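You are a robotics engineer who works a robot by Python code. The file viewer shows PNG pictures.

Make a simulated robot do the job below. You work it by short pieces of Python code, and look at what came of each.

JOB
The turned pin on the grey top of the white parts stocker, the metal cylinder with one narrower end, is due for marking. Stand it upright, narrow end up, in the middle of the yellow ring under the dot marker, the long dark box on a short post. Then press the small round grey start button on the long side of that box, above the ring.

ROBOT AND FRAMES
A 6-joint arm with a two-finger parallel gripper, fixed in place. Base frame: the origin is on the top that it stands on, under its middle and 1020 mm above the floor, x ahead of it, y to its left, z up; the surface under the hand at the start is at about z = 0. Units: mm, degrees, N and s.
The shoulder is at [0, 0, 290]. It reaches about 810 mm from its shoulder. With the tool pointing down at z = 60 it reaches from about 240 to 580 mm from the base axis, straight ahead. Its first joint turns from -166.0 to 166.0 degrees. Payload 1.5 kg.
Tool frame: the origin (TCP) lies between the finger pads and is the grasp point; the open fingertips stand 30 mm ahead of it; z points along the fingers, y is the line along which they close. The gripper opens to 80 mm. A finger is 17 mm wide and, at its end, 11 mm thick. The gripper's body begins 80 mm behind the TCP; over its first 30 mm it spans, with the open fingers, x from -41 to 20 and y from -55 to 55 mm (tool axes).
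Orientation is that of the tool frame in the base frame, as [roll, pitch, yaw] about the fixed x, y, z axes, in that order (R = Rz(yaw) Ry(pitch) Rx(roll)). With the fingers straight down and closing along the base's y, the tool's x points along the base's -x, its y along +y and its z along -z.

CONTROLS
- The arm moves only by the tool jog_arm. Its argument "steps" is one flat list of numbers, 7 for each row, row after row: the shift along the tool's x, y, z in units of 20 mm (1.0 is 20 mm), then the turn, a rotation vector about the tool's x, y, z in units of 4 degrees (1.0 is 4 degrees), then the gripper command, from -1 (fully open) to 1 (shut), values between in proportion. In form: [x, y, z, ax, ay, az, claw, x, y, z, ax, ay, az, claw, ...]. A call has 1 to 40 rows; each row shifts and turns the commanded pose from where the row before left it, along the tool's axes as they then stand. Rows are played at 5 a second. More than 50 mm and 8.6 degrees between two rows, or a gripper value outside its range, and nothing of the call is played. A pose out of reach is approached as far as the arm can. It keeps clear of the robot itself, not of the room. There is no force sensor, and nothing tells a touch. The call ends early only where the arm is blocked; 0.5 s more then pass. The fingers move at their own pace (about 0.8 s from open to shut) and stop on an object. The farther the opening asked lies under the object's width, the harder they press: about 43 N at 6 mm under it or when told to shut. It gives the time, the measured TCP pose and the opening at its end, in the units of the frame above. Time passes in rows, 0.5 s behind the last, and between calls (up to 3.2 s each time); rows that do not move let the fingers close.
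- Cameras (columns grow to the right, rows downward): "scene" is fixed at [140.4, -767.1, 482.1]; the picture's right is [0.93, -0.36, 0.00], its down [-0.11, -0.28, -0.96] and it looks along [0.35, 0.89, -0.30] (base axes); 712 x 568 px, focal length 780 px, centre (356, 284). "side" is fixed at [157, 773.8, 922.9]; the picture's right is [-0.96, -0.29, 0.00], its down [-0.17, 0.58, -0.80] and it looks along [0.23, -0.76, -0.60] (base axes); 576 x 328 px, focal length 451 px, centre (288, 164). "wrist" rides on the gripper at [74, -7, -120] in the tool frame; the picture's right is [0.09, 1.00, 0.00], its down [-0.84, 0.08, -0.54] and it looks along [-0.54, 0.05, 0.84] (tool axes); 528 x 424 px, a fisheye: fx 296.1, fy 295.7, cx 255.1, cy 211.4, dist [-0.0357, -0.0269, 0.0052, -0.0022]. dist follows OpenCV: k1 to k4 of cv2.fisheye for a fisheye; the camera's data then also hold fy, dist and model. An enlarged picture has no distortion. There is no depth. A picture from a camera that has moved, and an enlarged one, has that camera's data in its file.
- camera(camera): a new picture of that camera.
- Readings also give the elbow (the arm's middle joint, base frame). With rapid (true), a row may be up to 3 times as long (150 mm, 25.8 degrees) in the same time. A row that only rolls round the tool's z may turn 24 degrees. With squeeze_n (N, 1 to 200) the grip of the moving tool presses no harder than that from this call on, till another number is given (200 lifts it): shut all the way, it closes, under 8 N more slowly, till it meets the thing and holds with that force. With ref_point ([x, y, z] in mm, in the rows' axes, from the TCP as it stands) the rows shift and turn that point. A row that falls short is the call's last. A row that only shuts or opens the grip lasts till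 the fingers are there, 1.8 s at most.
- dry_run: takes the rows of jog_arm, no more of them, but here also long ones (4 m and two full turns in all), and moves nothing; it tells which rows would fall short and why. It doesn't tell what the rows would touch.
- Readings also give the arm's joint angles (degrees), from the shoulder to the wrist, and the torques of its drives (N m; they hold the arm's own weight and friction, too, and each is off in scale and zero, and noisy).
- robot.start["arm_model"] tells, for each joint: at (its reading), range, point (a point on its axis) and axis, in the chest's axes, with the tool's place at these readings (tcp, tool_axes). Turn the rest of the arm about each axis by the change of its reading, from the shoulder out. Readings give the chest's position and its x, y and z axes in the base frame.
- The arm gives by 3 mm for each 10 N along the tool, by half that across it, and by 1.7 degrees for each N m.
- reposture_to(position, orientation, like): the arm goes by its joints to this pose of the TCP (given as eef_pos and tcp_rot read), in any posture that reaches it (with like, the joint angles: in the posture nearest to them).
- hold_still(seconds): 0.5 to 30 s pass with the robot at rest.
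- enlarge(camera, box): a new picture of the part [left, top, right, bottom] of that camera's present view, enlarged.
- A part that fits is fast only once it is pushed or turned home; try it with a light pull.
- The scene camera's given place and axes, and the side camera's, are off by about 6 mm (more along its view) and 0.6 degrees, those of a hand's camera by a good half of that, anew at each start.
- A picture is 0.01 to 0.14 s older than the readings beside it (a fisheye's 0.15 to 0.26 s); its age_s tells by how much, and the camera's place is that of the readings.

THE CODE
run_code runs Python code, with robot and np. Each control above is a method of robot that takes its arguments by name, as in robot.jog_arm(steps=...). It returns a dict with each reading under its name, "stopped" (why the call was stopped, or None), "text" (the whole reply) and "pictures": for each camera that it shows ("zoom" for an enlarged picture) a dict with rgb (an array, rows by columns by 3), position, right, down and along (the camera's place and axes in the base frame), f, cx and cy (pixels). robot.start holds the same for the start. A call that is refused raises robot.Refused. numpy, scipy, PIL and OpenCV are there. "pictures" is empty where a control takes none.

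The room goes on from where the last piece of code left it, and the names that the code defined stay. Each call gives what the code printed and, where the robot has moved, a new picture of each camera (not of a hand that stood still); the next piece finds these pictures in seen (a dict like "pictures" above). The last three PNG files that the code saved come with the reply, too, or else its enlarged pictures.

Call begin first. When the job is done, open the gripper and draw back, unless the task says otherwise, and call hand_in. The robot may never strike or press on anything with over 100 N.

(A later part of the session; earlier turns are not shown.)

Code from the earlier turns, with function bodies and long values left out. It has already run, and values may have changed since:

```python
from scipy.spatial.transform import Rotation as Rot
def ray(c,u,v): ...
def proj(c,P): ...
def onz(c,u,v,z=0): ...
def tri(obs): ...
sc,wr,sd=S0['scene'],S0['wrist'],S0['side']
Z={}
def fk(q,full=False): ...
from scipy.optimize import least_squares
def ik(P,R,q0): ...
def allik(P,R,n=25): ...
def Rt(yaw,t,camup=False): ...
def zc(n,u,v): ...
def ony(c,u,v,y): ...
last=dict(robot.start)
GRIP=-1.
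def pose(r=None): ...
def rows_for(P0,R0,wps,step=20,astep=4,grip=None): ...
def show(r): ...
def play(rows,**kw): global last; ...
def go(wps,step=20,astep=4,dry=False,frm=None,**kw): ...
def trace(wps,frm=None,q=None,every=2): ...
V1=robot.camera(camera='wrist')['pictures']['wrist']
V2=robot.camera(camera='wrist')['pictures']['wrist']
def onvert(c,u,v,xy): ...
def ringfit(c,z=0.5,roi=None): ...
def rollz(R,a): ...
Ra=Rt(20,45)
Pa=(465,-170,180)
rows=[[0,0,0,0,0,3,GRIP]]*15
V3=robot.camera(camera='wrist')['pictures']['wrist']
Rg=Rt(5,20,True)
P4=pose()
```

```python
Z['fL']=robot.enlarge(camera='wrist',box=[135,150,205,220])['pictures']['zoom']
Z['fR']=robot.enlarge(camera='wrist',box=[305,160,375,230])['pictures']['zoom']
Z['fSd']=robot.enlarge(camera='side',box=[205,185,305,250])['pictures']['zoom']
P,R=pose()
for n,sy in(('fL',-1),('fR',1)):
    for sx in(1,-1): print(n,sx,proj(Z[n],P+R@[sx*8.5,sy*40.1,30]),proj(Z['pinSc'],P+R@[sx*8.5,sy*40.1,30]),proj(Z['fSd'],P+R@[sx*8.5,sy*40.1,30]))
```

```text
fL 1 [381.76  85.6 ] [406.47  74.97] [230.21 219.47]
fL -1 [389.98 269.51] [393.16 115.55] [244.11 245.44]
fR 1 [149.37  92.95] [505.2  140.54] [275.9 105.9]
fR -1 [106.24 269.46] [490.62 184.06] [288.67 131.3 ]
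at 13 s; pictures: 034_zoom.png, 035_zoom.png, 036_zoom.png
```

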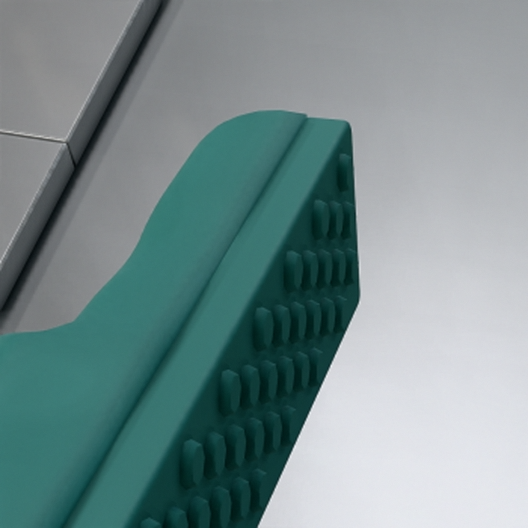

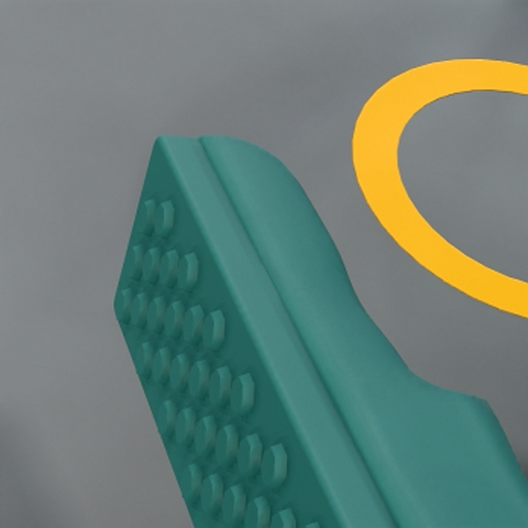

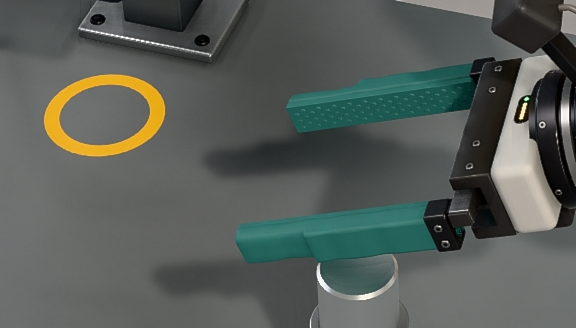

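```python
def corr(c,x):
    B=np.c_[c['right'],c['down'],c['along']]
    d=dict(c);d['position']=np.array(c['position'])+B@x[:3]
    B2=B@Rot.from_rotvec(np.radians(x[3:6])).as_matrix()
    d['right'],d['down'],d['along']=B2.T;return d
def which(c):
    p=np.array(c['position'])
    return 0 if np.linalg.norm(p-sc['position'])<1 else 1 if np.linalg.norm(p-sd['position'])<1 else 2
def ringpx(c,roi=None):
    f=ringfit(c,roi=roi);xy=(f[0][0][:2]+f[1][0][:2])/2
    return tuple(proj(c,[*xy,.5]))
OBS=[('ring',c,*ringpx(c,roi)) for c,roi in[(Z['sty'],[180,30,390,130]),(Z['ringS'],None),(Z['fSd'],None),(V1,[220,200,290,250]),(wr,[270,225,320,270]),(Z['ring3'],None),(Z['mk4'],[50,425,140,495])]]
OBS+=[('pin',Z['pin4'],278,212),('pin',Z['pinSc'],321,268),('pin',Z['pinS'],281.5,71),('pin',Z['pinW'],345,428),('pin',V1,434,201),('pin',wr,423,186),('pin',V3,36,260),
('btn',Z['btnS'],274,318),('btn',Z['mk'],306,105),('btn',Z['btn3'],295,213),('btn',Z['mk4'],283,257),('btn',V1,279.5,330),
('sb',Z['btnS'],195,492),('sb',Z['mk'],289.5,174.5),('sb',Z['btn3'],96,456),('sb',Z['mk4'],149,343),('sb',V1,301,295.5),
('st',Z['btnS'],220,121),('st',Z['mk'],280,93.5),('st',Z['mk4'],264,149),
('p1',Z['ringS'],392,430),('p1',Z['fSd'],202,39.5),('p1',Z['sty'],125,43),('p1',Z['mk4'],175,490),
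('t1',Z['pinSc'],154,328),('t1',Z['pinW'],493,218),('t1',V1,471.5,187),('t1',wr,464.5,167.5)]
Pq,Rq=P4
FIX=[(Pq+Rq@[sx*8.3,sy*40.8,29.8],Z[n],u,v) for n,sx,sy,u,v in[('fL',1,-1,351,120),('fL',-1,-1,359,301),('fR',1,1,159,136),('fR',-1,1,114,305),('pinSc',1,-1,383,77),('pinSc',-1,-1,371,116),('fSd',1,1,287,107),('fSd',-1,1,297,133)]]
def BA():
    names=sorted({o[0] for o in OBS})
    X0=np.array([tri([o[1:] for o in OBS if o[0]==n])[0] for n in names])
    def res(c,x,P,u,v,fix=False):
        w=which(c);o,d=ray(corr(c,x[6*w:6*w+6]),u,v);D=np.linalg.norm(P-o)
        sig=np.hypot(D*0.7/c['f'],(0.3 if fix else np.hypot(.5,D*.002)) if w==2 else (.8 if fix else .3))
        return np.cross(P-o,d)/sig
    def f(x):
        X=x[18:].reshape(-1,3);r=[x[:18]/np.array([4,4,7,.4,.4,.4]*2+[2.5,2.5,3,.3,.3,.3])]
        r+=[res(c,x,X[names.index(n)],u,v) for n,c,u,v in OBS]
        r+=[res(c,x,P,u,v,True) for P,c,u,v in FIX]
        r.append([(X[names.index('ring'),2]-.5)/1.5])
        return np.concatenate(r)
    s=least_squares(f,np.r_[np.zeros(18),X0.ravel()],loss='soft_l1',f_scale=2)
    print(s.x[:18].reshape(3,6));X=dict(zip(names,s.x[18:].reshape(-1,3)));print(X)
    print(np.linalg.norm(s.fun[18:-1].reshape(-1,3),axis=1).round(1))
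    return s.x[:18].reshape(3,6),X
CAL,X=BA()
def C(c): return corr(c,CAL[which(c)])
print('tip',onvert(C(Z['sty2']),277,152,X['ring'][:2]),'root',onvert(C(Z['sty2']),263,372,X['ring'][:2]))
print(ringfit(C(Z['ring3']),z=X['ring'][2]),ringfit(C(Z['ringS']),z=X['ring'][2]))
pc=X['pin'][:2]
print('pin top',onvert(C(Z['pinW']),345,428,pc),'shoulder',onvert(C(Z['pinW']),310,299,pc),'base',onvert(C(Z['pinW']),250,112,pc))
print('dia',np.linalg.norm(onvert(C(Z['pinSc']),257,365,pc)-onvert(C(Z['pinSc']),386,363,pc)),onvert(C(Z['pinSc']),322,521,pc),onvert(C(Z['pinSc']),322,364,pc))
```

```text
[[-0.04 -1.17 -3.41 -0.05  0.46 -0.17]
 [ 2.72  3.94 -2.63  0.23 -0.34  0.21]
 [ 0.82 -4.31  3.07 -0.38  0.02 -0.19]]
{'btn': array([ 592.08, -119.78,  215.35]), 'p1': array([ 620.99, -200.33,   10.19]), 'pin': array([433.84,  38.94, 102.67]), 'ring': array([ 656.08, -130.16,    0.05]), 'sb': array([598.2 , -84.81, 159.97]), 'st': array([598.25, -84.47, 250.19]), 't1': array([415.88, 208.77,   6.54])}
[1.1 0.5 0.3 0.6 1.  6.4 1.7 2.3 1.5 0.8 3.3 2.6 1.3 7.  0.5 0.1 2.8 1.5
 1.3 0.6 0.6 4.3 1.4 0.9 0.3 0.6 1.2 1.  0.9 0.2 2.1 0.2 0.3 1.1 0.7 0.5
 0.9 1.  0.2 1.3 0.8 0.5 1.3]
tip [ 655.77 -129.33  115.39] root [ 655.55 -128.74  146.65]
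[(array([ 664.3, -129.8,   37. ]), 0.31), (array([ 664.2, -129.8,   27.7]), 0.24)] [(array([ 655.9, -130.4,   35.8]), 0.19), (array([ 655.9, -130.4,   26.9]), 0.11)]
pin top [431.22  39.62 101.98] shoulder [430.58  39.78  62.63] base [431.48  39.56  -4.97]
dia 49.52297941161864 [434.03  38.87  -4.55] [434.22  38.8   63.23]
at 13 s; pictures: none, as the robot has not moved
```

```python
def settle(s=1.0):
    global last
    last=robot.hold_still(seconds=s);show(last);return last
settle()
P5=pose()
Z['pin5']=robot.enlarge(camera='wrist',box=[185,245,285,345])['pictures']['zoom']
Z['mk5']=robot.enlarge(camera='wrist',box=[340,10,480,230])['pictures']['zoom']
Z['pinSc5']=robot.enlarge(camera='scene',box=[270,290,420,470])['pictures']['zoom']
print(Z['pin4']['position'],Z['pin5']['position'],Z['pin4']['along']*100,Z['pin5']['along']*100)
print(ringpx(Z['mk4'],[50,425,140,495]),ringpx(Z['mk5'],[50,425,140,495]))
```

```text
{'t': 14.3, 'eef_pos': [448.9, 36.5, 164.4], 'tcp_rot': [-179.9, -70.0, 5.0], 'width': 80.2, 'joint angles': [-4.4, 34.5, 0.0, 142.6, 156.8, 79.4, -22.5], 'joint torques': [0.47, -8.7, 0.79, -2.2, 0.03, 0.84, 0.16], 'stopped': None}
[359.9  35.7 275. ] [359.8  35.3 275.5] [ 60.62   0.18 -79.53] [ 60.72   0.27 -79.45]
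(np.float64(94.2059061099985), np.float64(459.70980832540005)) (np.float64(94.99952279388691), np.float64(459.5028990514643))
at 14 s; pictures: scene, wrist, side, 038_zoom.png, 039_zoom.png, 040_zoom.png
```

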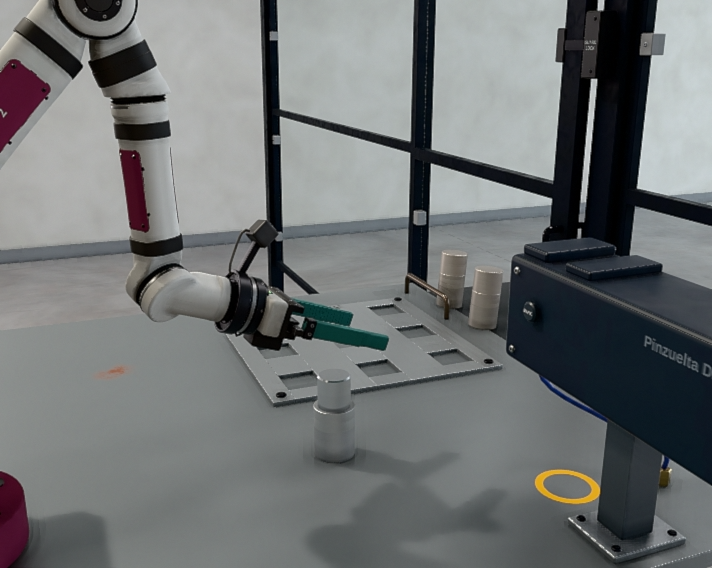

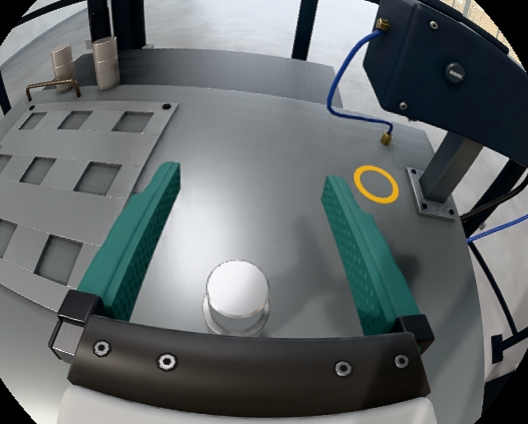

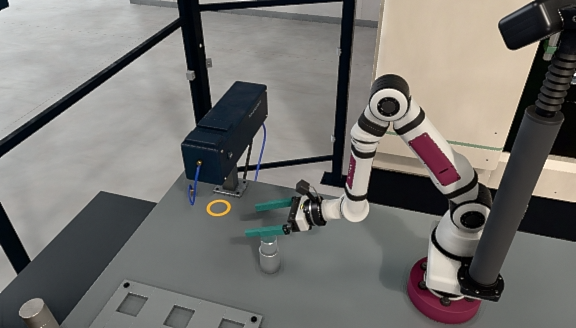

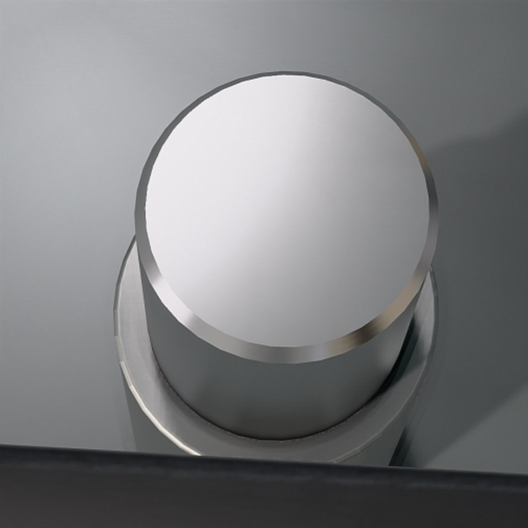

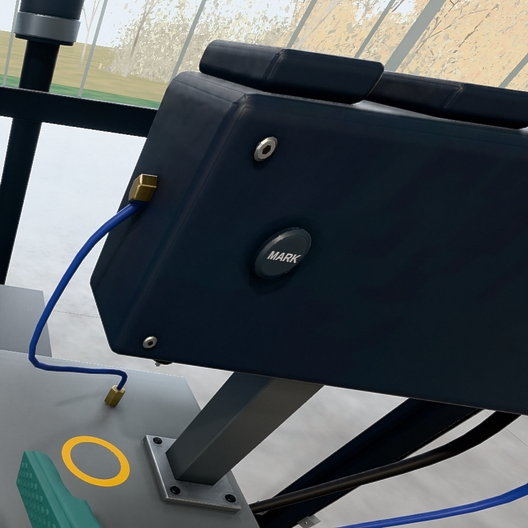

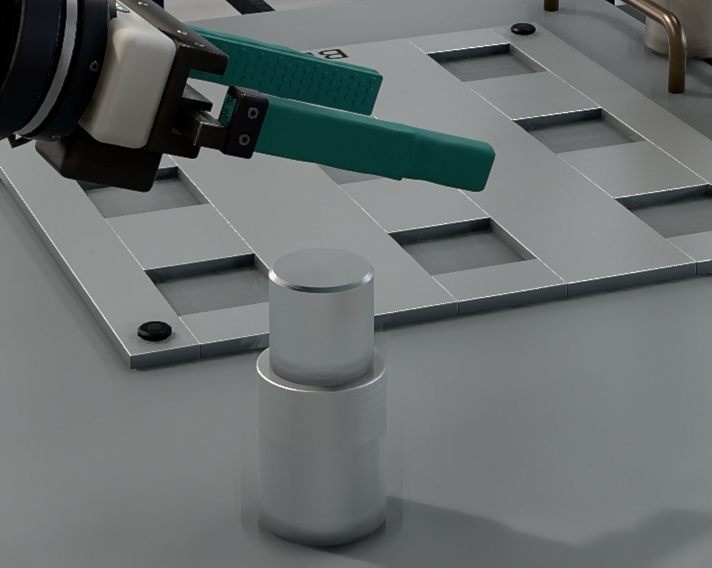

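```python
go([((433,38.5,125),Rg)],step=12);settle()
P6=pose()
Z['pin6']=robot.enlarge(camera='wrist',box=[180,150,320,310])['pictures']['zoom']
Z['mk6']=robot.enlarge(camera='wrist',box=[340,0,480,220])['pictures']['zoom']
V6=robot.camera(camera='wrist')['pictures']['wrist']
```

```text
{'t': 15.4, 'eef_pos': [433.8, 38.6, 125.2], 'tcp_rot': [180.0, -70.1, 5.1], 'width': 80.2, 'joint angles': [-5.3, 44.3, 0.0, 143.3, 152.6, 92.7, -27.7], 'joint torques': [0.19, -9.19, 0.84, -1.27, 0.12, 0.69, 0.19], 'stopped': None}
{'t': 16.4, 'eef_pos': [433.9, 38.6, 125.4], 'tcp_rot': [-179.9, -70.0, 5.0], 'width': 80.2, 'joint angles': [-5.3, 44.2, 0.0, 143.3, 152.6, 92.5, -27.6], 'joint torques': [0.27, -9.03, 0.72, -1.3, 0.08, 0.8, 0.14], 'stopped': None}
at 16 s; pictures: scene, wrist, side, 044_zoom.png, 045_zoom.png
```

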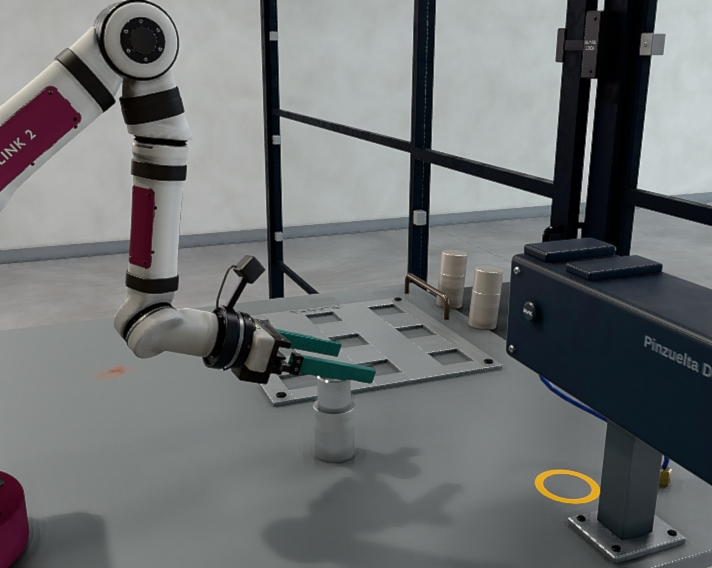

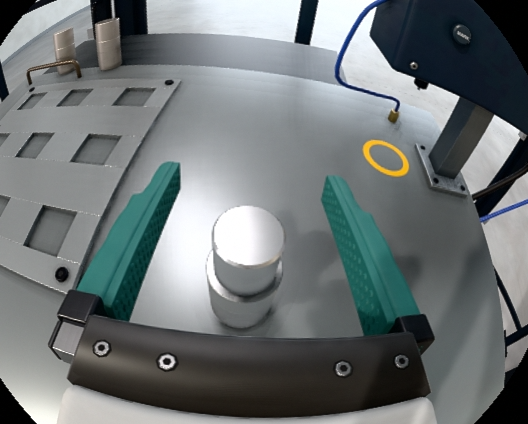

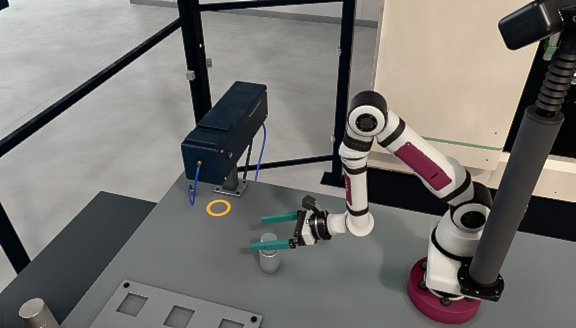

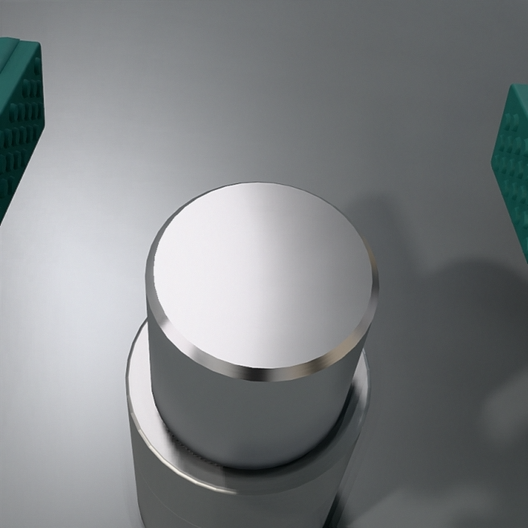

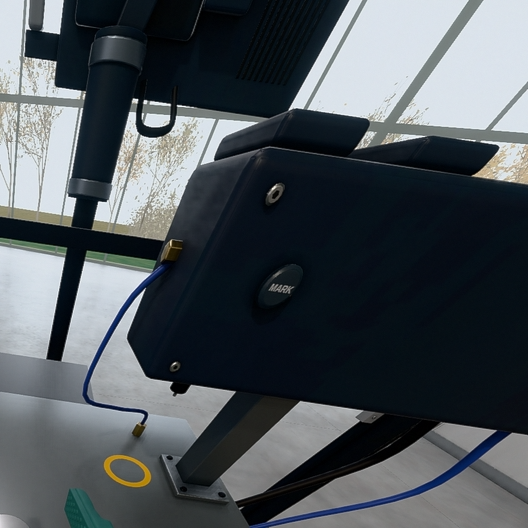

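```python
def same(c,V): return np.linalg.norm(np.array(c['position'])-V['position'])<.3
OBS=[o for o in OBS if not any(same(o[1],V) for V in(V3,Z['pin4'],V1,V2))]
OBS+=[('pin',Z['pin5'],287,209),('pin',Z['pin6'],262,271),('ring',Z['mk5'],*ringpx(Z['mk5'],[50,425,140,495])),('ring',Z['mk6'],*ringpx(Z['mk6'],[95,445,160,495])),
('btn',Z['mk5'],284,257),('sb',Z['mk5'],150,343),('st',Z['mk5'],265.5,149),('p1',Z['mk5'],175.5,490),
('btn',Z['mk6'],281.5,288.5),('sb',Z['mk6'],175,367),('st',Z['mk6'],275,195),('p1',Z['mk6'],183,489),('t1',V6,61.5,273.5)]
CAL,X=BA()
pc=X['pin'][:2]
print(onvert(C(Z['pinSc']),322,521,pc),onvert(C(Z['pinSc']),322,364,pc))
print('tip',onvert(C(Z['mk6']),174,395,X['ring'][:2]))
go([((pc[0],pc[1],50),Rg)],step=10);settle()
```

```text
[[-2.05  0.09 -1.23  0.07  0.63  0.05]
 [-0.01  1.61  1.72  0.12 -0.23  0.23]
 [ 0.55 -4.09  3.34 -0.3   0.13 -0.05]]
{'btn': array([ 591.83, -120.06,  215.09]), 'p1': array([ 620.05, -199.97,   10.4 ]), 'pin': array([434.31,  39.15, 104.29]), 'ring': array([ 655.16, -130.13,    0.28]), 'sb': array([597.88, -85.13, 160.02]), 'st': array([598.18, -84.91, 250.17]), 't1': array([416.94, 208.03,   8.86])}
[0.2 0.1 0.8 0.5 0.4 1.7 0.1 0.1 0.3 0.5 0.1 0.2 0.5 0.6 0.5 0.3 1.3 2.1
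 0.4 1.3 0.6 0.8 0.6 1.1 1.  1.2 0.7 0.9 1.5 0.1 0.4 1.4 0.3 0.2 0.5 0.5
 1.2]
[434.26  39.17  -3.16] [434.63  39.03  64.37]
tip [ 655.87 -128.83  115.48]
{'t': 18.4, 'eef_pos': [435.4, 40.3, 50.8], 'tcp_rot': [180.0, -70.3, 4.7], 'width': 80.2, 'joint angles': [-5.8, 62.3, 0.0, 135.0, 147.3, 106.1, -33.3], 'joint torques': [0.85, -10.0, 0.64, -0.29, 0.07, 0.68, 0.16], 'stopped': None}
{'t': 19.4, 'eef_pos': [435.2, 40.2, 51.0], 'tcp_rot': [180.0, -70.2, 4.7], 'width': 80.2, 'joint angles': [-5.8, 62.2, 0.0, 135.1, 147.4, 105.9, -33.2], 'joint torques': [0.37, -9.75, 0.68, -0.5, 0.02, 0.75, 0.11], 'stopped': None}
at 19 s; pictures: scene, wrist, side
```

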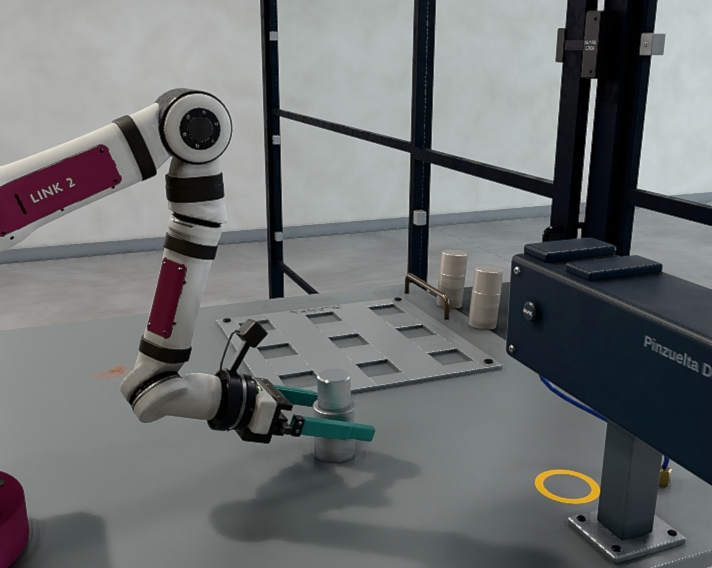

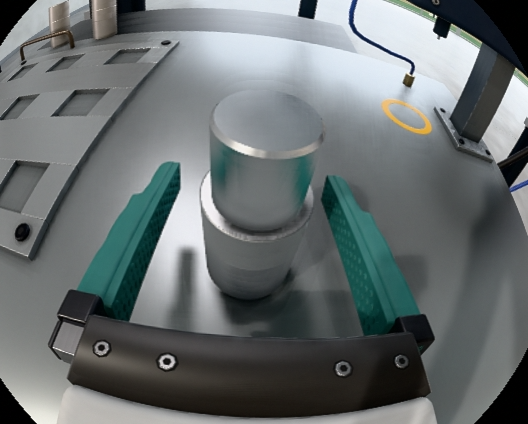

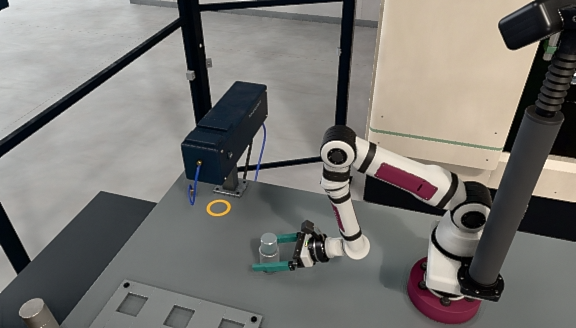

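```python
def nudge(d,step=5,**kw):
    P,R=pose();return go([(P+np.array(d,float),R)],step=step,**kw)
print(onz(C(seen['wrist']),267,120,104.5))
nudge([-0.5,-1,0]);settle(.6)
Z['g0']=robot.enlarge(camera='wrist',box=[150,75,370,310])['pictures']['zoom']
GRIP=1.
play([[0,0,0,0,0,0,0.3*0-0.45]]*2+[[0,0,0,0,0,0,1]]*4);settle(.8)
Pg=pose()
Z['g1']=robot.enlarge(camera='wrist',box=[150,75,370,310])['pictures']['zoom']
Z['g1s']=robot.enlarge(camera='scene',box=[270,340,400,480])['pictures']['zoom']
```

```text
[432.24  40.98 104.5 ]
{'t': 19.8, 'eef_pos': [434.4, 39.8, 50.7], 'tcp_rot': [180.0, -70.2, 4.7], 'width': 80.2, 'joint angles': [-5.5, 62.2, 0.0, 135.1, 147.1, 106.1, -33.4], 'joint torques': [0.5, -9.34, 0.59, -0.82, 0.0, 0.79, 0.13], 'stopped': None}
{'t': 20.4, 'eef_pos': [434.4, 39.9, 50.6], 'tcp_rot': [180.0, -70.2, 4.7], 'width': 80.2, 'joint angles': [-5.5, 62.2, 0.0, 135.1, 147.1, 106.1, -33.4], 'joint torques': [0.27, -9.83, 0.67, -0.76, 0.08, 0.77, 0.13], 'stopped': None}
{'t': 22.4, 'eef_pos': [434.4, 39.8, 50.6], 'tcp_rot': [-179.8, -70.3, 4.6], 'width': 49.2, 'joint angles': [-5.5, 62.3, 0.0, 135.1, 147.0, 106.1, -33.4], 'joint torques': [0.68, -9.77, 0.47, -0.87, 0.01, 0.53, 0.23], 'stopped': None}
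{'t': 23.2, 'eef_pos': [434.4, 39.7, 50.6], 'tcp_rot': [-179.8, -70.3, 4.6], 'width': 49.2, 'joint angles': [-5.5, 62.2, 0.0, 135.1, 147.1, 106.1, -33.3], 'joint torques': [0.12, -9.36, 0.84, -0.17, 0.13, 0.81, 0.09], 'stopped': None}
at 23 s; pictures: scene, wrist, side, 053_zoom.png, 056_zoom.png, 057_zoom.png
```

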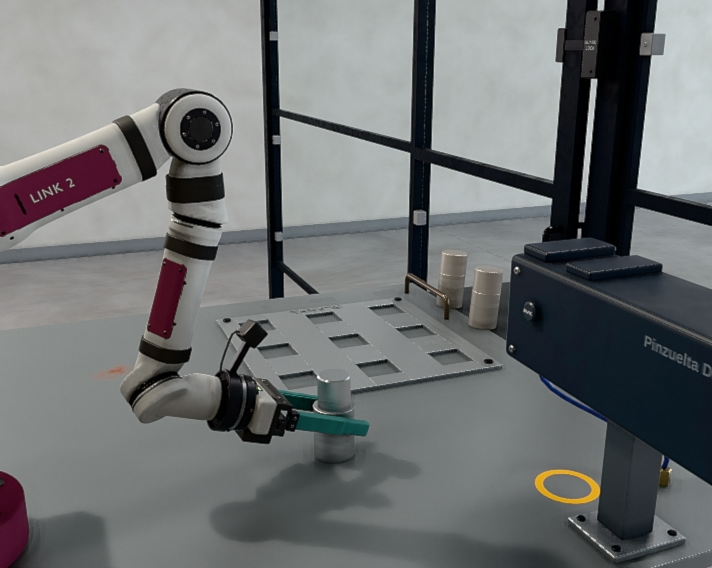

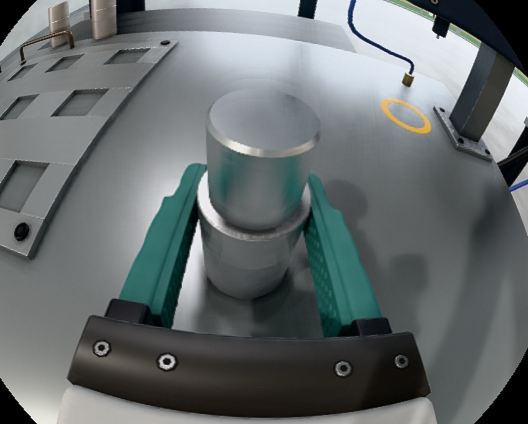

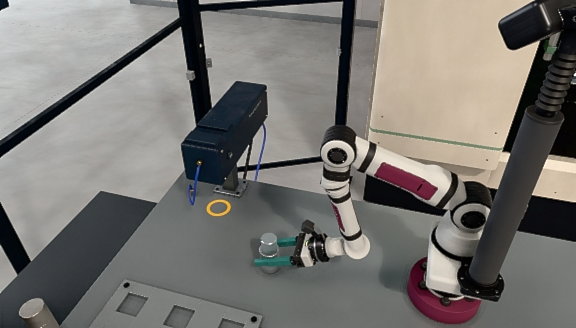

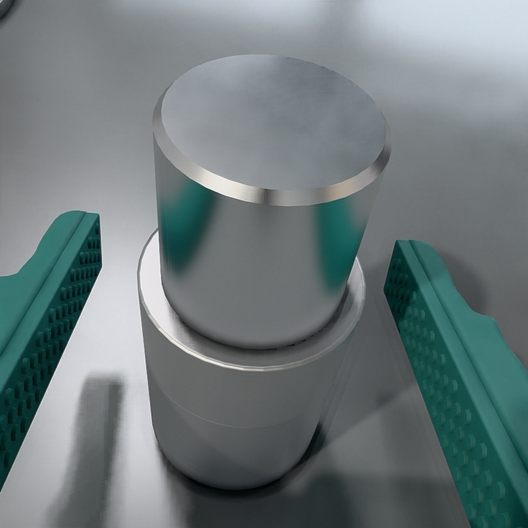

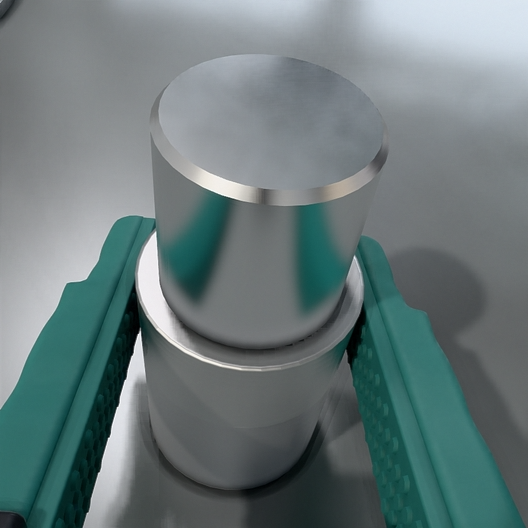

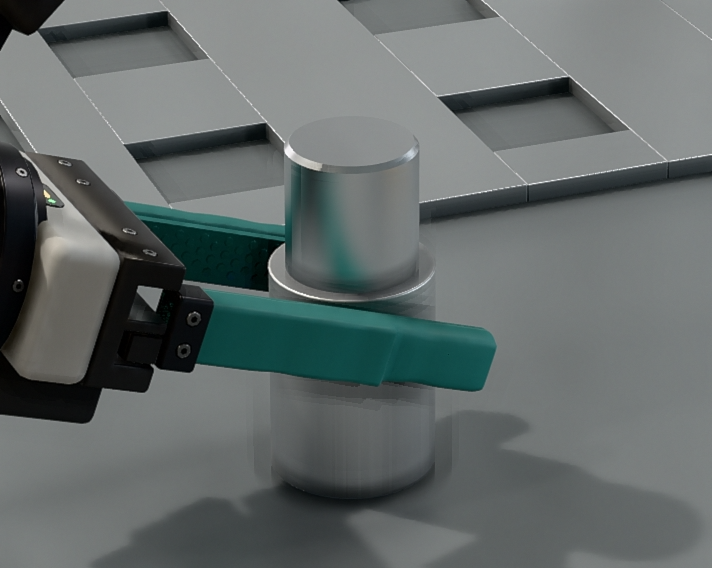

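```python
nudge([0,0,20],step=4);settle(1)
Z['g2']=robot.enlarge(camera='wrist',box=[150,75,370,310])['pictures']['zoom']
Z['g2s']=robot.enlarge(camera='scene',box=[270,340,400,480])['pictures']['zoom']
```

```text
{'t': 24.6, 'eef_pos': [435.5, 38.5, 69.9], 'tcp_rot': [-179.8, -70.3, 4.5], 'width': 49.2, 'joint angles': [-5.3, 57.8, 0.0, 137.7, 148.1, 103.3, -32.1], 'joint torques': [0.34, -11.97, 0.56, -1.3, 0.11, 1.51, 0.11], 'stopped': None}
{'t': 25.6, 'eef_pos': [435.6, 38.6, 69.9], 'tcp_rot': [-179.8, -70.3, 4.6], 'width': 49.2, 'joint angles': [-5.3, 57.8, 0.0, 137.6, 148.1, 103.4, -32.1], 'joint torques': [0.49, -11.7, 0.96, -1.51, 0.04, 1.5, 0.11], 'stopped': None}
at 26 s; pictures: scene, wrist, side, 061_zoom.png, 062_zoom.png
```

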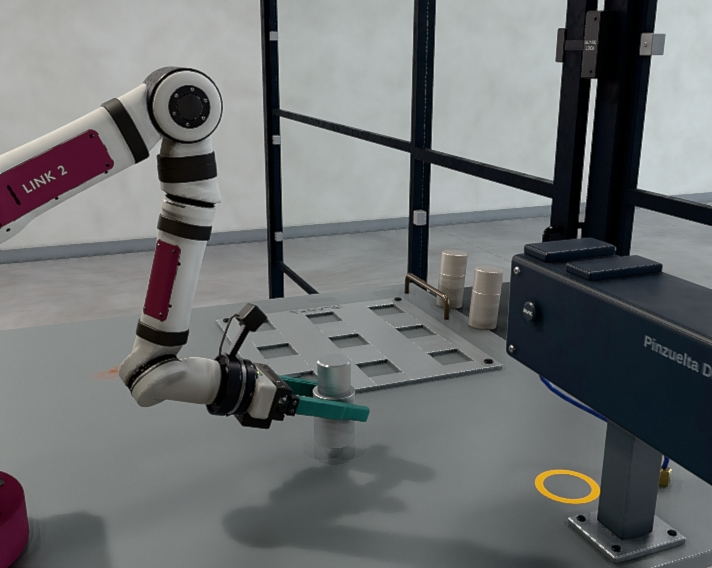

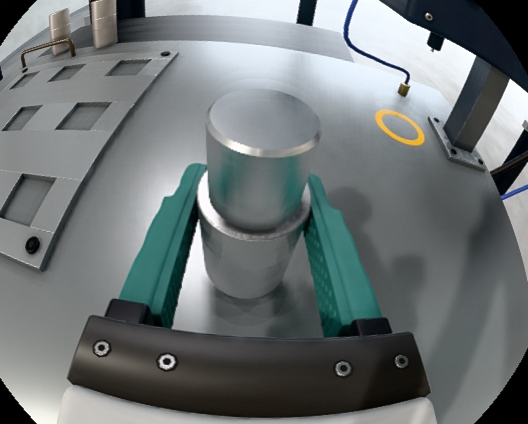

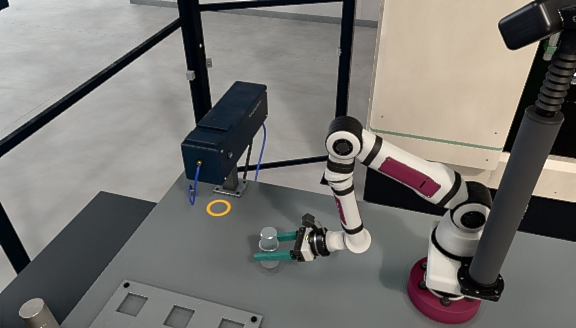

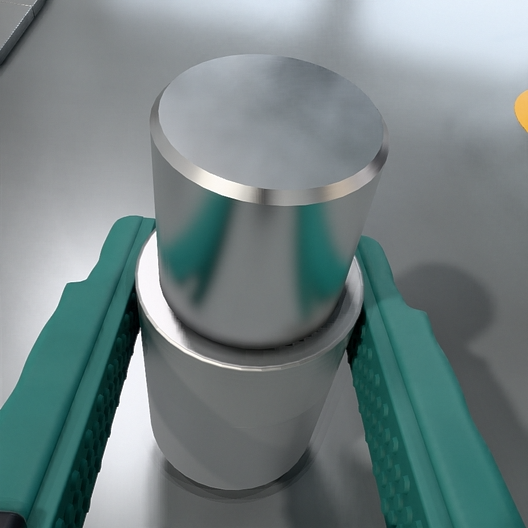

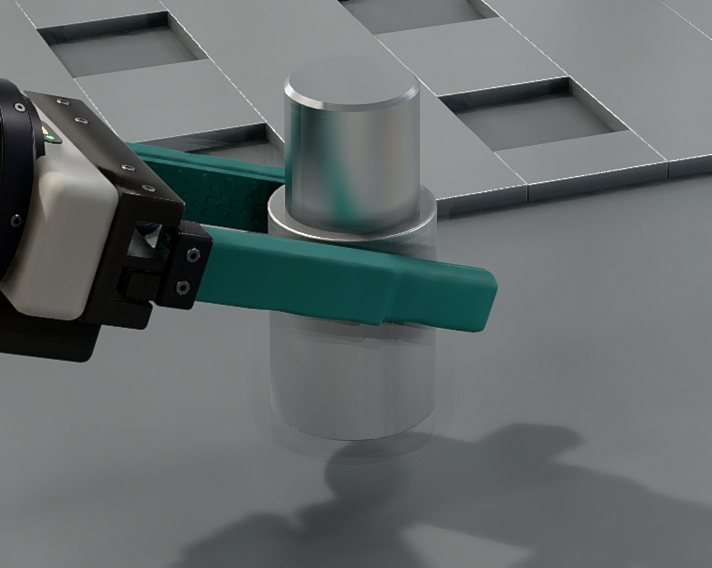

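```python
P,R=pose()
go([((545,-130,70),R)],step=14);settle(.6)
P,R=pose()
go([((570,-130,56),Pg[1])],step=6);settle(1)
P7=pose()
Z['c1s']=robot.enlarge(camera='scene',box=[430,370,630,530])['pictures']['zoom']
Z['c1w']=robot.enlarge(camera='wrist',box=[170,0,370,200])['pictures']['zoom']
Z['c1d']=robot.enlarge(camera='side',box=[190,160,290,230])['pictures']['zoom']
```

```text
{'t': 29.0, 'eef_pos': [544.9, -128.6, 71.2], 'tcp_rot': [-179.8, -70.3, 4.5], 'width': 49.2, 'joint angles': [23.8, 60.0, 0.0, 107.6, 129.2, 69.8, -12.3], 'joint torques': [-0.01, -14.93, 0.73, -3.89, 0.32, 1.8, 0.14], 'stopped': None}
{'t': 29.6, 'eef_pos': [545.2, -128.7, 71.3], 'tcp_rot': [-179.8, -70.3, 4.6], 'width': 49.2, 'joint angles': [23.8, 60.0, 0.0, 107.5, 129.2, 69.8, -12.2], 'joint torques': [0.41, -14.41, 0.82, -4.22, 0.28, 1.67, 0.15], 'stopped': None}
{'t': 30.9, 'eef_pos': [569.8, -131.2, 55.8], 'tcp_rot': [-179.8, -70.3, 4.6], 'width': 49.2, 'joint angles': [22.6, 64.3, 0.0, 99.8, 130.7, 66.1, -9.3], 'joint torques': [0.19, -15.41, 0.73, -4.22, 0.35, 1.76, 0.09], 'stopped': None}
{'t': 31.9, 'eef_pos': [569.7, -131.2, 56.0], 'tcp_rot': [-179.8, -70.3, 4.6], 'width': 49.2, 'joint angles': [22.6, 64.3, 0.0, 99.9, 130.7, 66.1, -9.3], 'joint torques': [0.56, -15.08, 0.64, -4.3, 0.32, 1.72, 0.17], 'stopped': None}
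at 32 s; pictures: scene, wrist, side, 068_zoom.png, 069_zoom.png, 070_zoom.png
```

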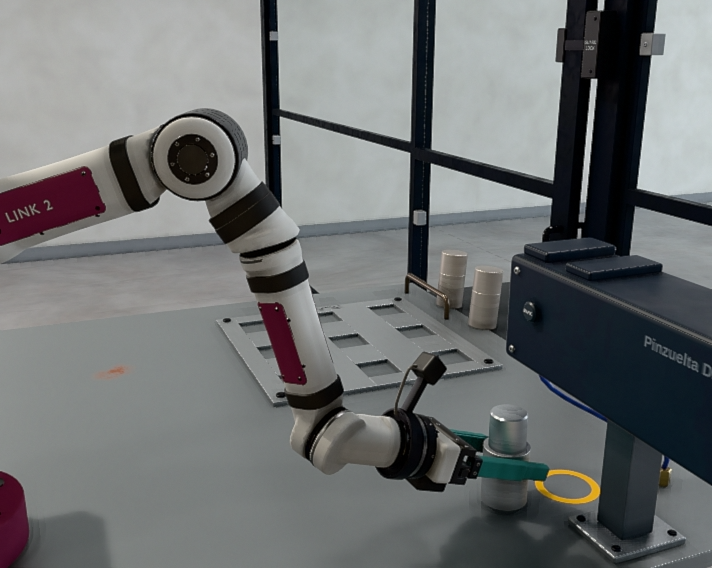

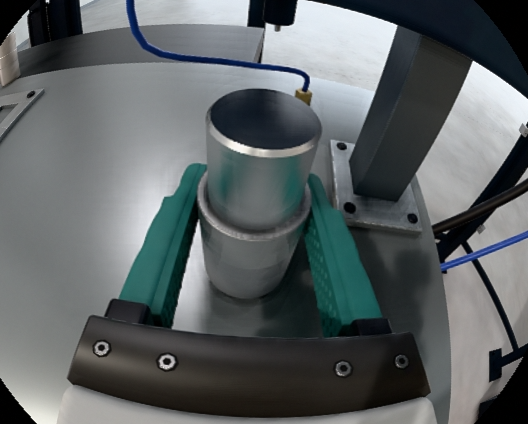

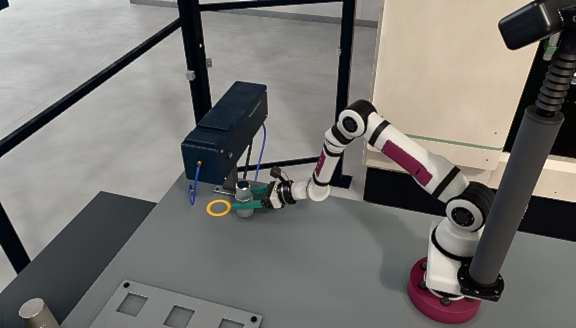

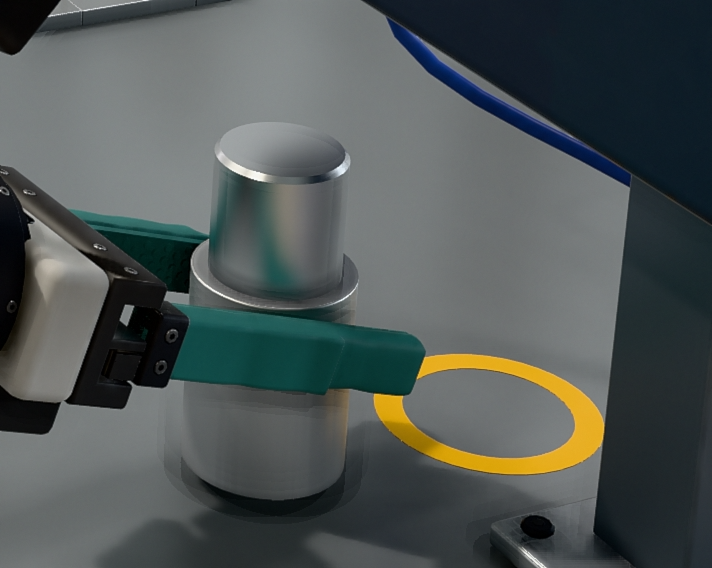

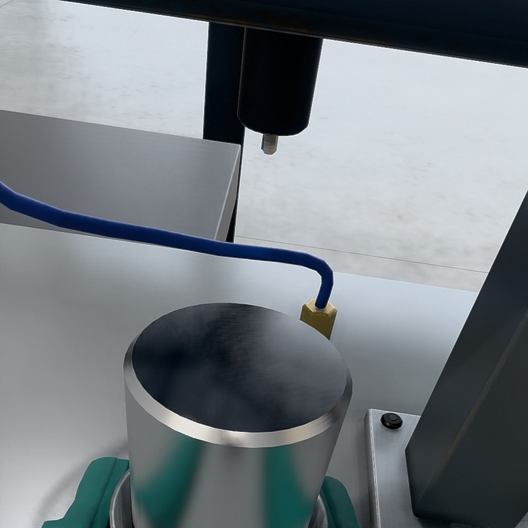

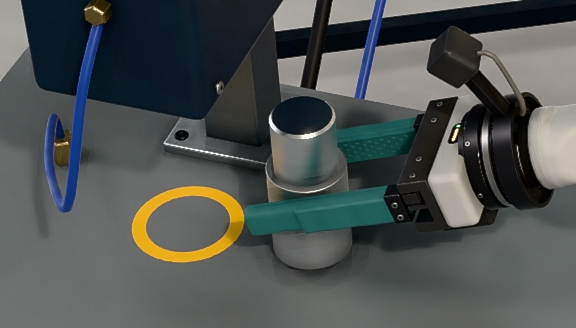

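```python
print('tip',onvert(C(Z['c1w']),269,153,X['ring'][:2]),tri([(C(Z['c1w']),269,153),(C(Z['sty2']),277,152),(C(Z['mk6']),174,395)]))
print('pin top',tri([(C(Z['c1s']),283,149),(C(Z['c1d']),302,114.5),(C(Z['c1w']),239,362)]))
print('base', onvert(C(Z['c1s']),263,465,(569.7,-131)))
print('ring',ringfit(C(Z['c1d']),roi=[120,175,250,275]))
nudge([45,0.5,-1],step=6);settle(1)
Z['c2s']=robot.enlarge(camera='scene',box=[470,380,640,530])['pictures']['zoom']
Z['c2w']=robot.enlarge(camera='wrist',box=[170,0,370,200])['pictures']['zoom']
Z['c2d']=robot.enlarge(camera='side',box=[190,160,290,230])['pictures']['zoom']
```

```text
tip [ 655.17 -130.89  113.72] (array([ 656.15, -129.79,  114.55]), [1.5, 0.8, 1.0])
pin top (array([ 569.38, -131.67,  109.42]), [0.4, 0.1, 0.5])
base [ 570.22 -131.35    1.37]
ring [(array([ 655.3, -129.9,   35.8]), 0.28), (array([ 655.1, -129.9,   27. ]), 0.24)]
{'t': 34.0, 'eef_pos': [612.8, -130.3, 54.9], 'tcp_rot': [-179.9, -70.3, 4.6], 'width': 49.2, 'joint angles': [20.3, 67.8, 0.0, 88.4, 132.9, 57.4, -2.2], 'joint torques': [0.28, -15.85, 0.97, -5.06, 0.46, 1.72, 0.13], 'stopped': None}
{'t': 35.0, 'eef_pos': [613.0, -130.2, 55.1], 'tcp_rot': [-179.8, -70.3, 4.6], 'width': 49.2, 'joint angles': [20.2, 67.8, 0.0, 88.4, 132.9, 57.4, -2.2], 'joint torques': [0.51, -15.98, 0.62, -5.04, 0.42, 1.72, 0.12], 'stopped': None}
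at 35 s; pictures: scene, wrist, side, 074_zoom.png, 075_zoom.png, 076_zoom.png
```

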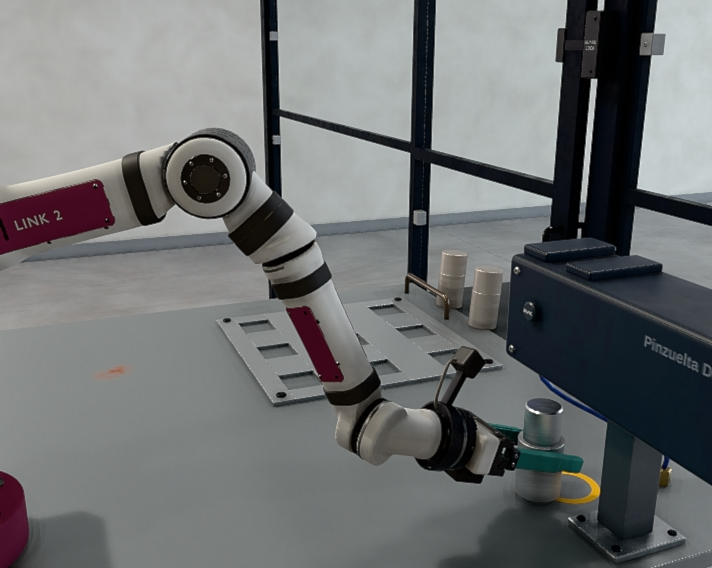

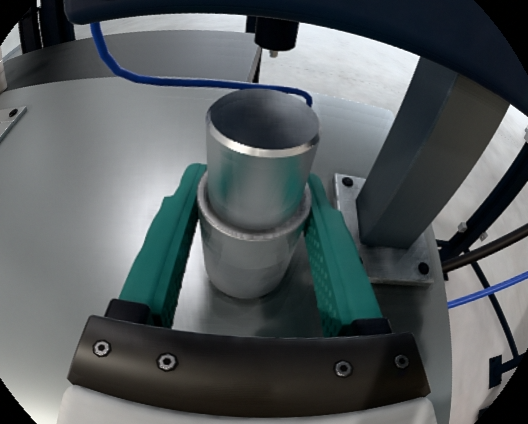

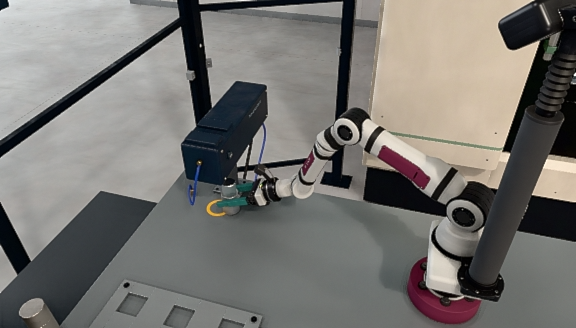

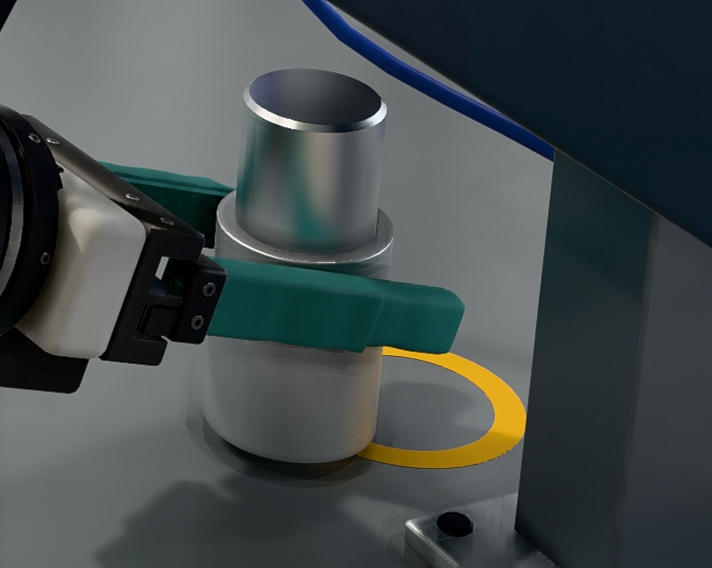

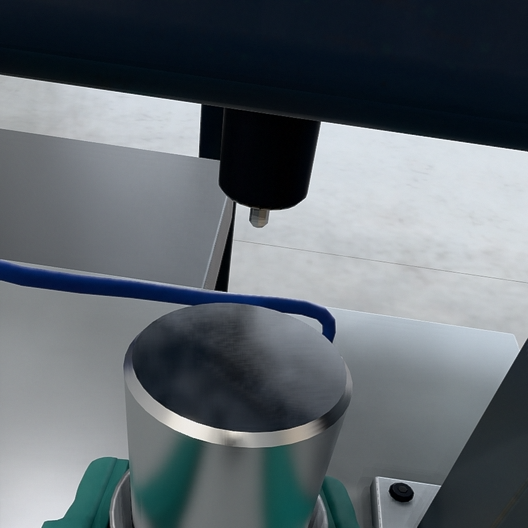

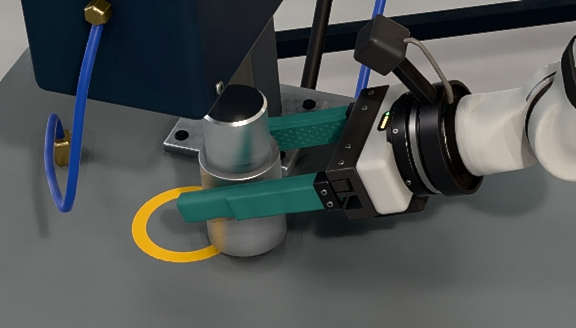

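```python
print('tip',onvert(C(Z['c2w']),258,226,(655.5,-130)))
print('pin top',tri([(C(Z['c2s']),315,96),(C(Z['c2w']),239,362)]))
P,R=pose()
go([((655.4,-129.6,54.5),R)],step=4);settle(1)
Z['c3s']=robot.enlarge(camera='scene',box=[490,380,640,520])['pictures']['zoom']
Z['c3w']=robot.enlarge(camera='wrist',box=[150,60,370,330])['pictures']['zoom']
Z['c3d']=robot.enlarge(camera='side',box=[185,175,265,225])['pictures']['zoom']
```

```text
tip [ 655.5  -129.65  114.87]
pin top (array([ 614.7, -130.1,  108.9]), [0.3, 0.3])
{'t': 37.6, 'eef_pos': [656.3, -131.0, 52.9], 'tcp_rot': [-179.8, -70.3, 4.6], 'width': 49.2, 'joint angles': [18.5, 72.6, 0.0, 75.3, 133.4, 48.5, 5.8], 'joint torques': [0.36, -16.58, 1.04, -6.2, 0.5, 1.65, 0.19], 'stopped': None}
{'t': 38.6, 'eef_pos': [656.6, -130.9, 52.8], 'tcp_rot': [-179.8, -70.3, 4.6], 'width': 49.2, 'joint angles': [18.4, 72.6, 0.0, 75.2, 133.4, 48.5, 5.8], 'joint torques': [0.42, -16.87, 0.63, -5.64, 0.48, 1.7, 0.15], 'stopped': None}
at 39 s; pictures: scene, wrist, side, 080_zoom.png, 081_zoom.png, 082_zoom.png
```

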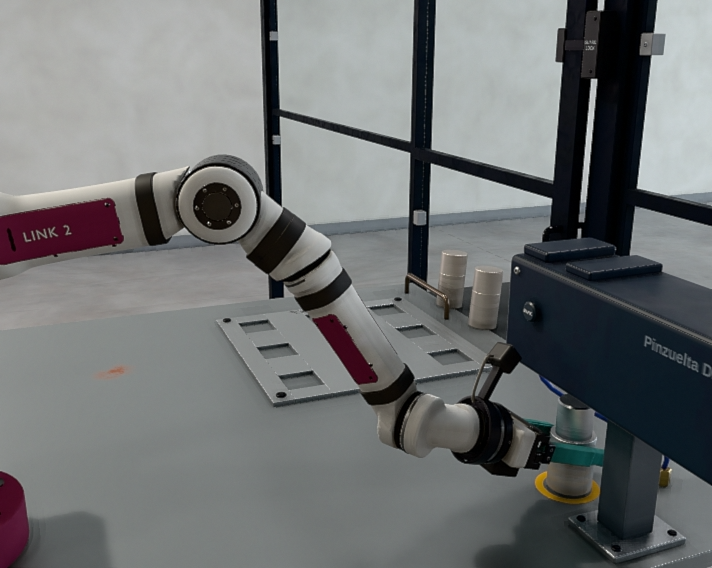

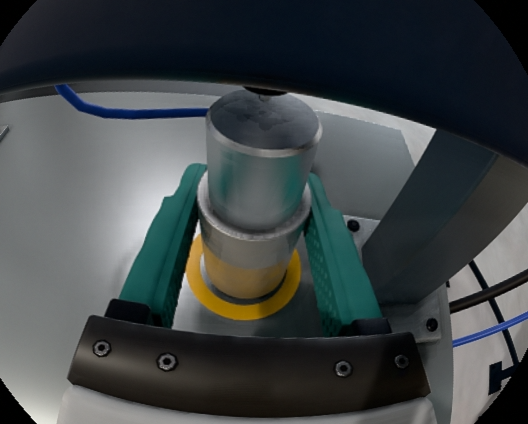

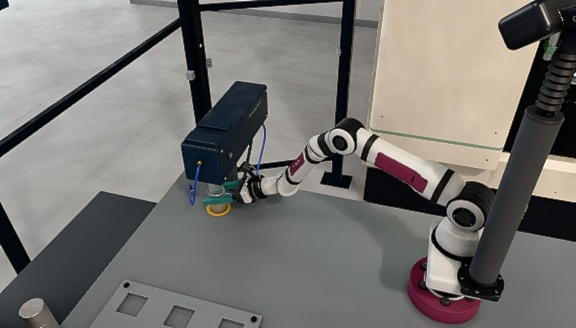

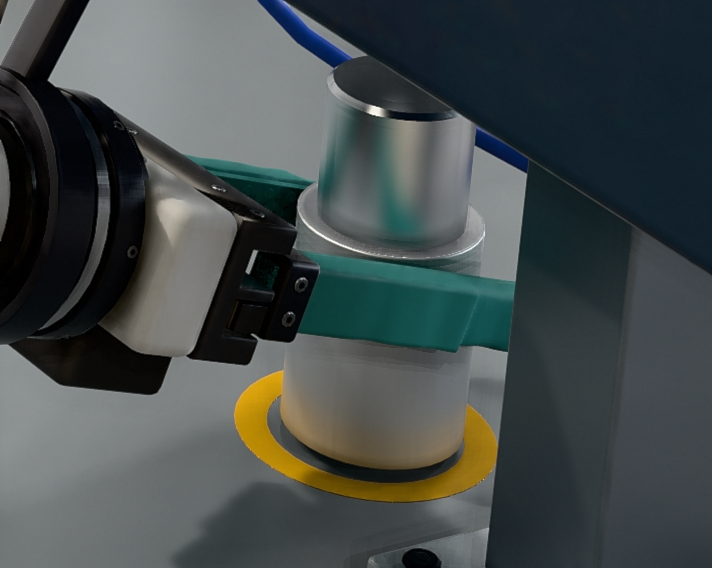

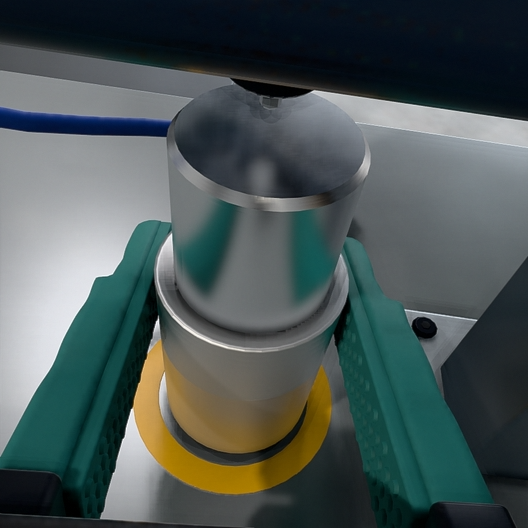

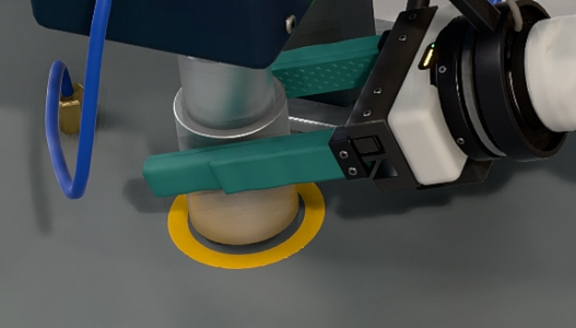

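```python
def basefit(c,pts,z,r=24.7):
    P=np.array([onz(C(c),u,v,z)[:2] for u,v in pts])
    s=least_squares(lambda x:np.linalg.norm(P-x,axis=1)-r,X['ring'][:2]);return s.x,s.fun
for z in(0,1,2): print(z,basefit(Z['c3s'],[(281,412),(296,439),(340,462),(385,469),(430,465),(462,442)],z),basefit(Z['c3d'],[(188,212),(205,238),(238,245),(275,237),(298,208)],z))
nudge([-1.0,1.2,0]);settle(.6)
nudge([0,0,-1.5]);settle(.6)
nudge([0,0,-1.5]);settle(.8)
Z['c4s']=robot.enlarge(camera='scene',box=[515,440,625,520])['pictures']['zoom']
Z['c4w']=robot.enlarge(camera='wrist',box=[150,60,370,330])['pictures']['zoom']
Z['c4d']=robot.enlarge(camera='side',box=[185,175,265,225])['pictures']['zoom']
```

```text
0 (array([ 659.53, -126.92]), array([-0.01,  0.28,  0.25, -0.39, -0.12,  0.44])) (array([ 657.87, -133.12]), array([ 0.75, -0.01, -0.48,  0.59,  0.36]))
1 (array([ 658.5, -128.2]), array([-0.05,  0.27,  0.26, -0.38, -0.12,  0.4 ])) (array([ 657.33, -132.17]), array([ 0.72, -0.02, -0.48,  0.58,  0.34]))
2 (array([ 657.46, -129.48]), array([-0.09,  0.26,  0.27, -0.37, -0.13,  0.35])) (array([ 656.8 , -131.21]), array([ 0.7 , -0.02, -0.47,  0.58,  0.31]))
{'t': 38.9, 'eef_pos': [655.8, -130.8, 54.4], 'tcp_rot': [-179.8, -70.3, 4.5], 'width': 49.2, 'joint angles': [18.3, 72.5, 0.0, 75.5, 133.7, 48.6, 5.5], 'joint torques': [0.37, -17.15, 0.62, -5.96, 0.41, 1.74, 0.22], 'stopped': None}
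{'t': 39.5, 'eef_pos': [655.8, -130.7, 54.3], 'tcp_rot': [-179.8, -70.3, 4.6], 'width': 49.2, 'joint angles': [18.3, 72.5, 0.0, 75.5, 133.6, 48.6, 5.5], 'joint torques': [0.35, -16.75, 0.69, -5.77, 0.46, 1.69, 0.15], 'stopped': None}
{'t': 40.0, 'eef_pos': [656.1, -129.7, 53.0], 'tcp_rot': [-179.9, -70.3, 4.6], 'width': 49.2, 'joint angles': [18.3, 72.6, 0.0, 75.7, 133.8, 48.9, 5.2], 'joint torques': [0.62, -16.34, 0.71, -5.61, 0.49, 1.73, 0.12], 'stopped': None}
{'t': 40.6, 'eef_pos': [656.1, -129.7, 52.9], 'tcp_rot': [-179.8, -70.3, 4.6], 'width': 49.2, 'joint angles': [18.3, 72.6, 0.0, 75.7, 133.7, 48.8, 5.3], 'joint torques': [0.53, -16.89, 0.8, -5.92, 0.45, 1.74, 0.13], 'stopped': None}
{'t': 41.2, 'eef_pos': [655.8, -129.5, 51.8], 'tcp_rot': [-179.8, -70.3, 4.6], 'width': 49.2, 'joint angles': [18.3, 72.8, 0.0, 75.4, 133.7, 48.8, 5.2], 'joint torques': [0.42, -16.58, 0.7, -6.21, 0.44, 1.76, 0.15], 'stopped': None}
{'t': 42.0, 'eef_pos': [655.8, -129.5, 51.8], 'tcp_rot': [-179.8, -70.3, 4.6], 'width': 49.2, 'joint angles': [18.3, 72.8, 0.0, 75.4, 133.7, 48.8, 5.2], 'joint torques': [0.57, -17.02, 0.3, -5.63, 0.46, 1.76, 0.14], 'stopped': None}
at 42 s; pictures: scene, wrist, side, 090_zoom.png, 091_zoom.png, 092_zoom.png
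```

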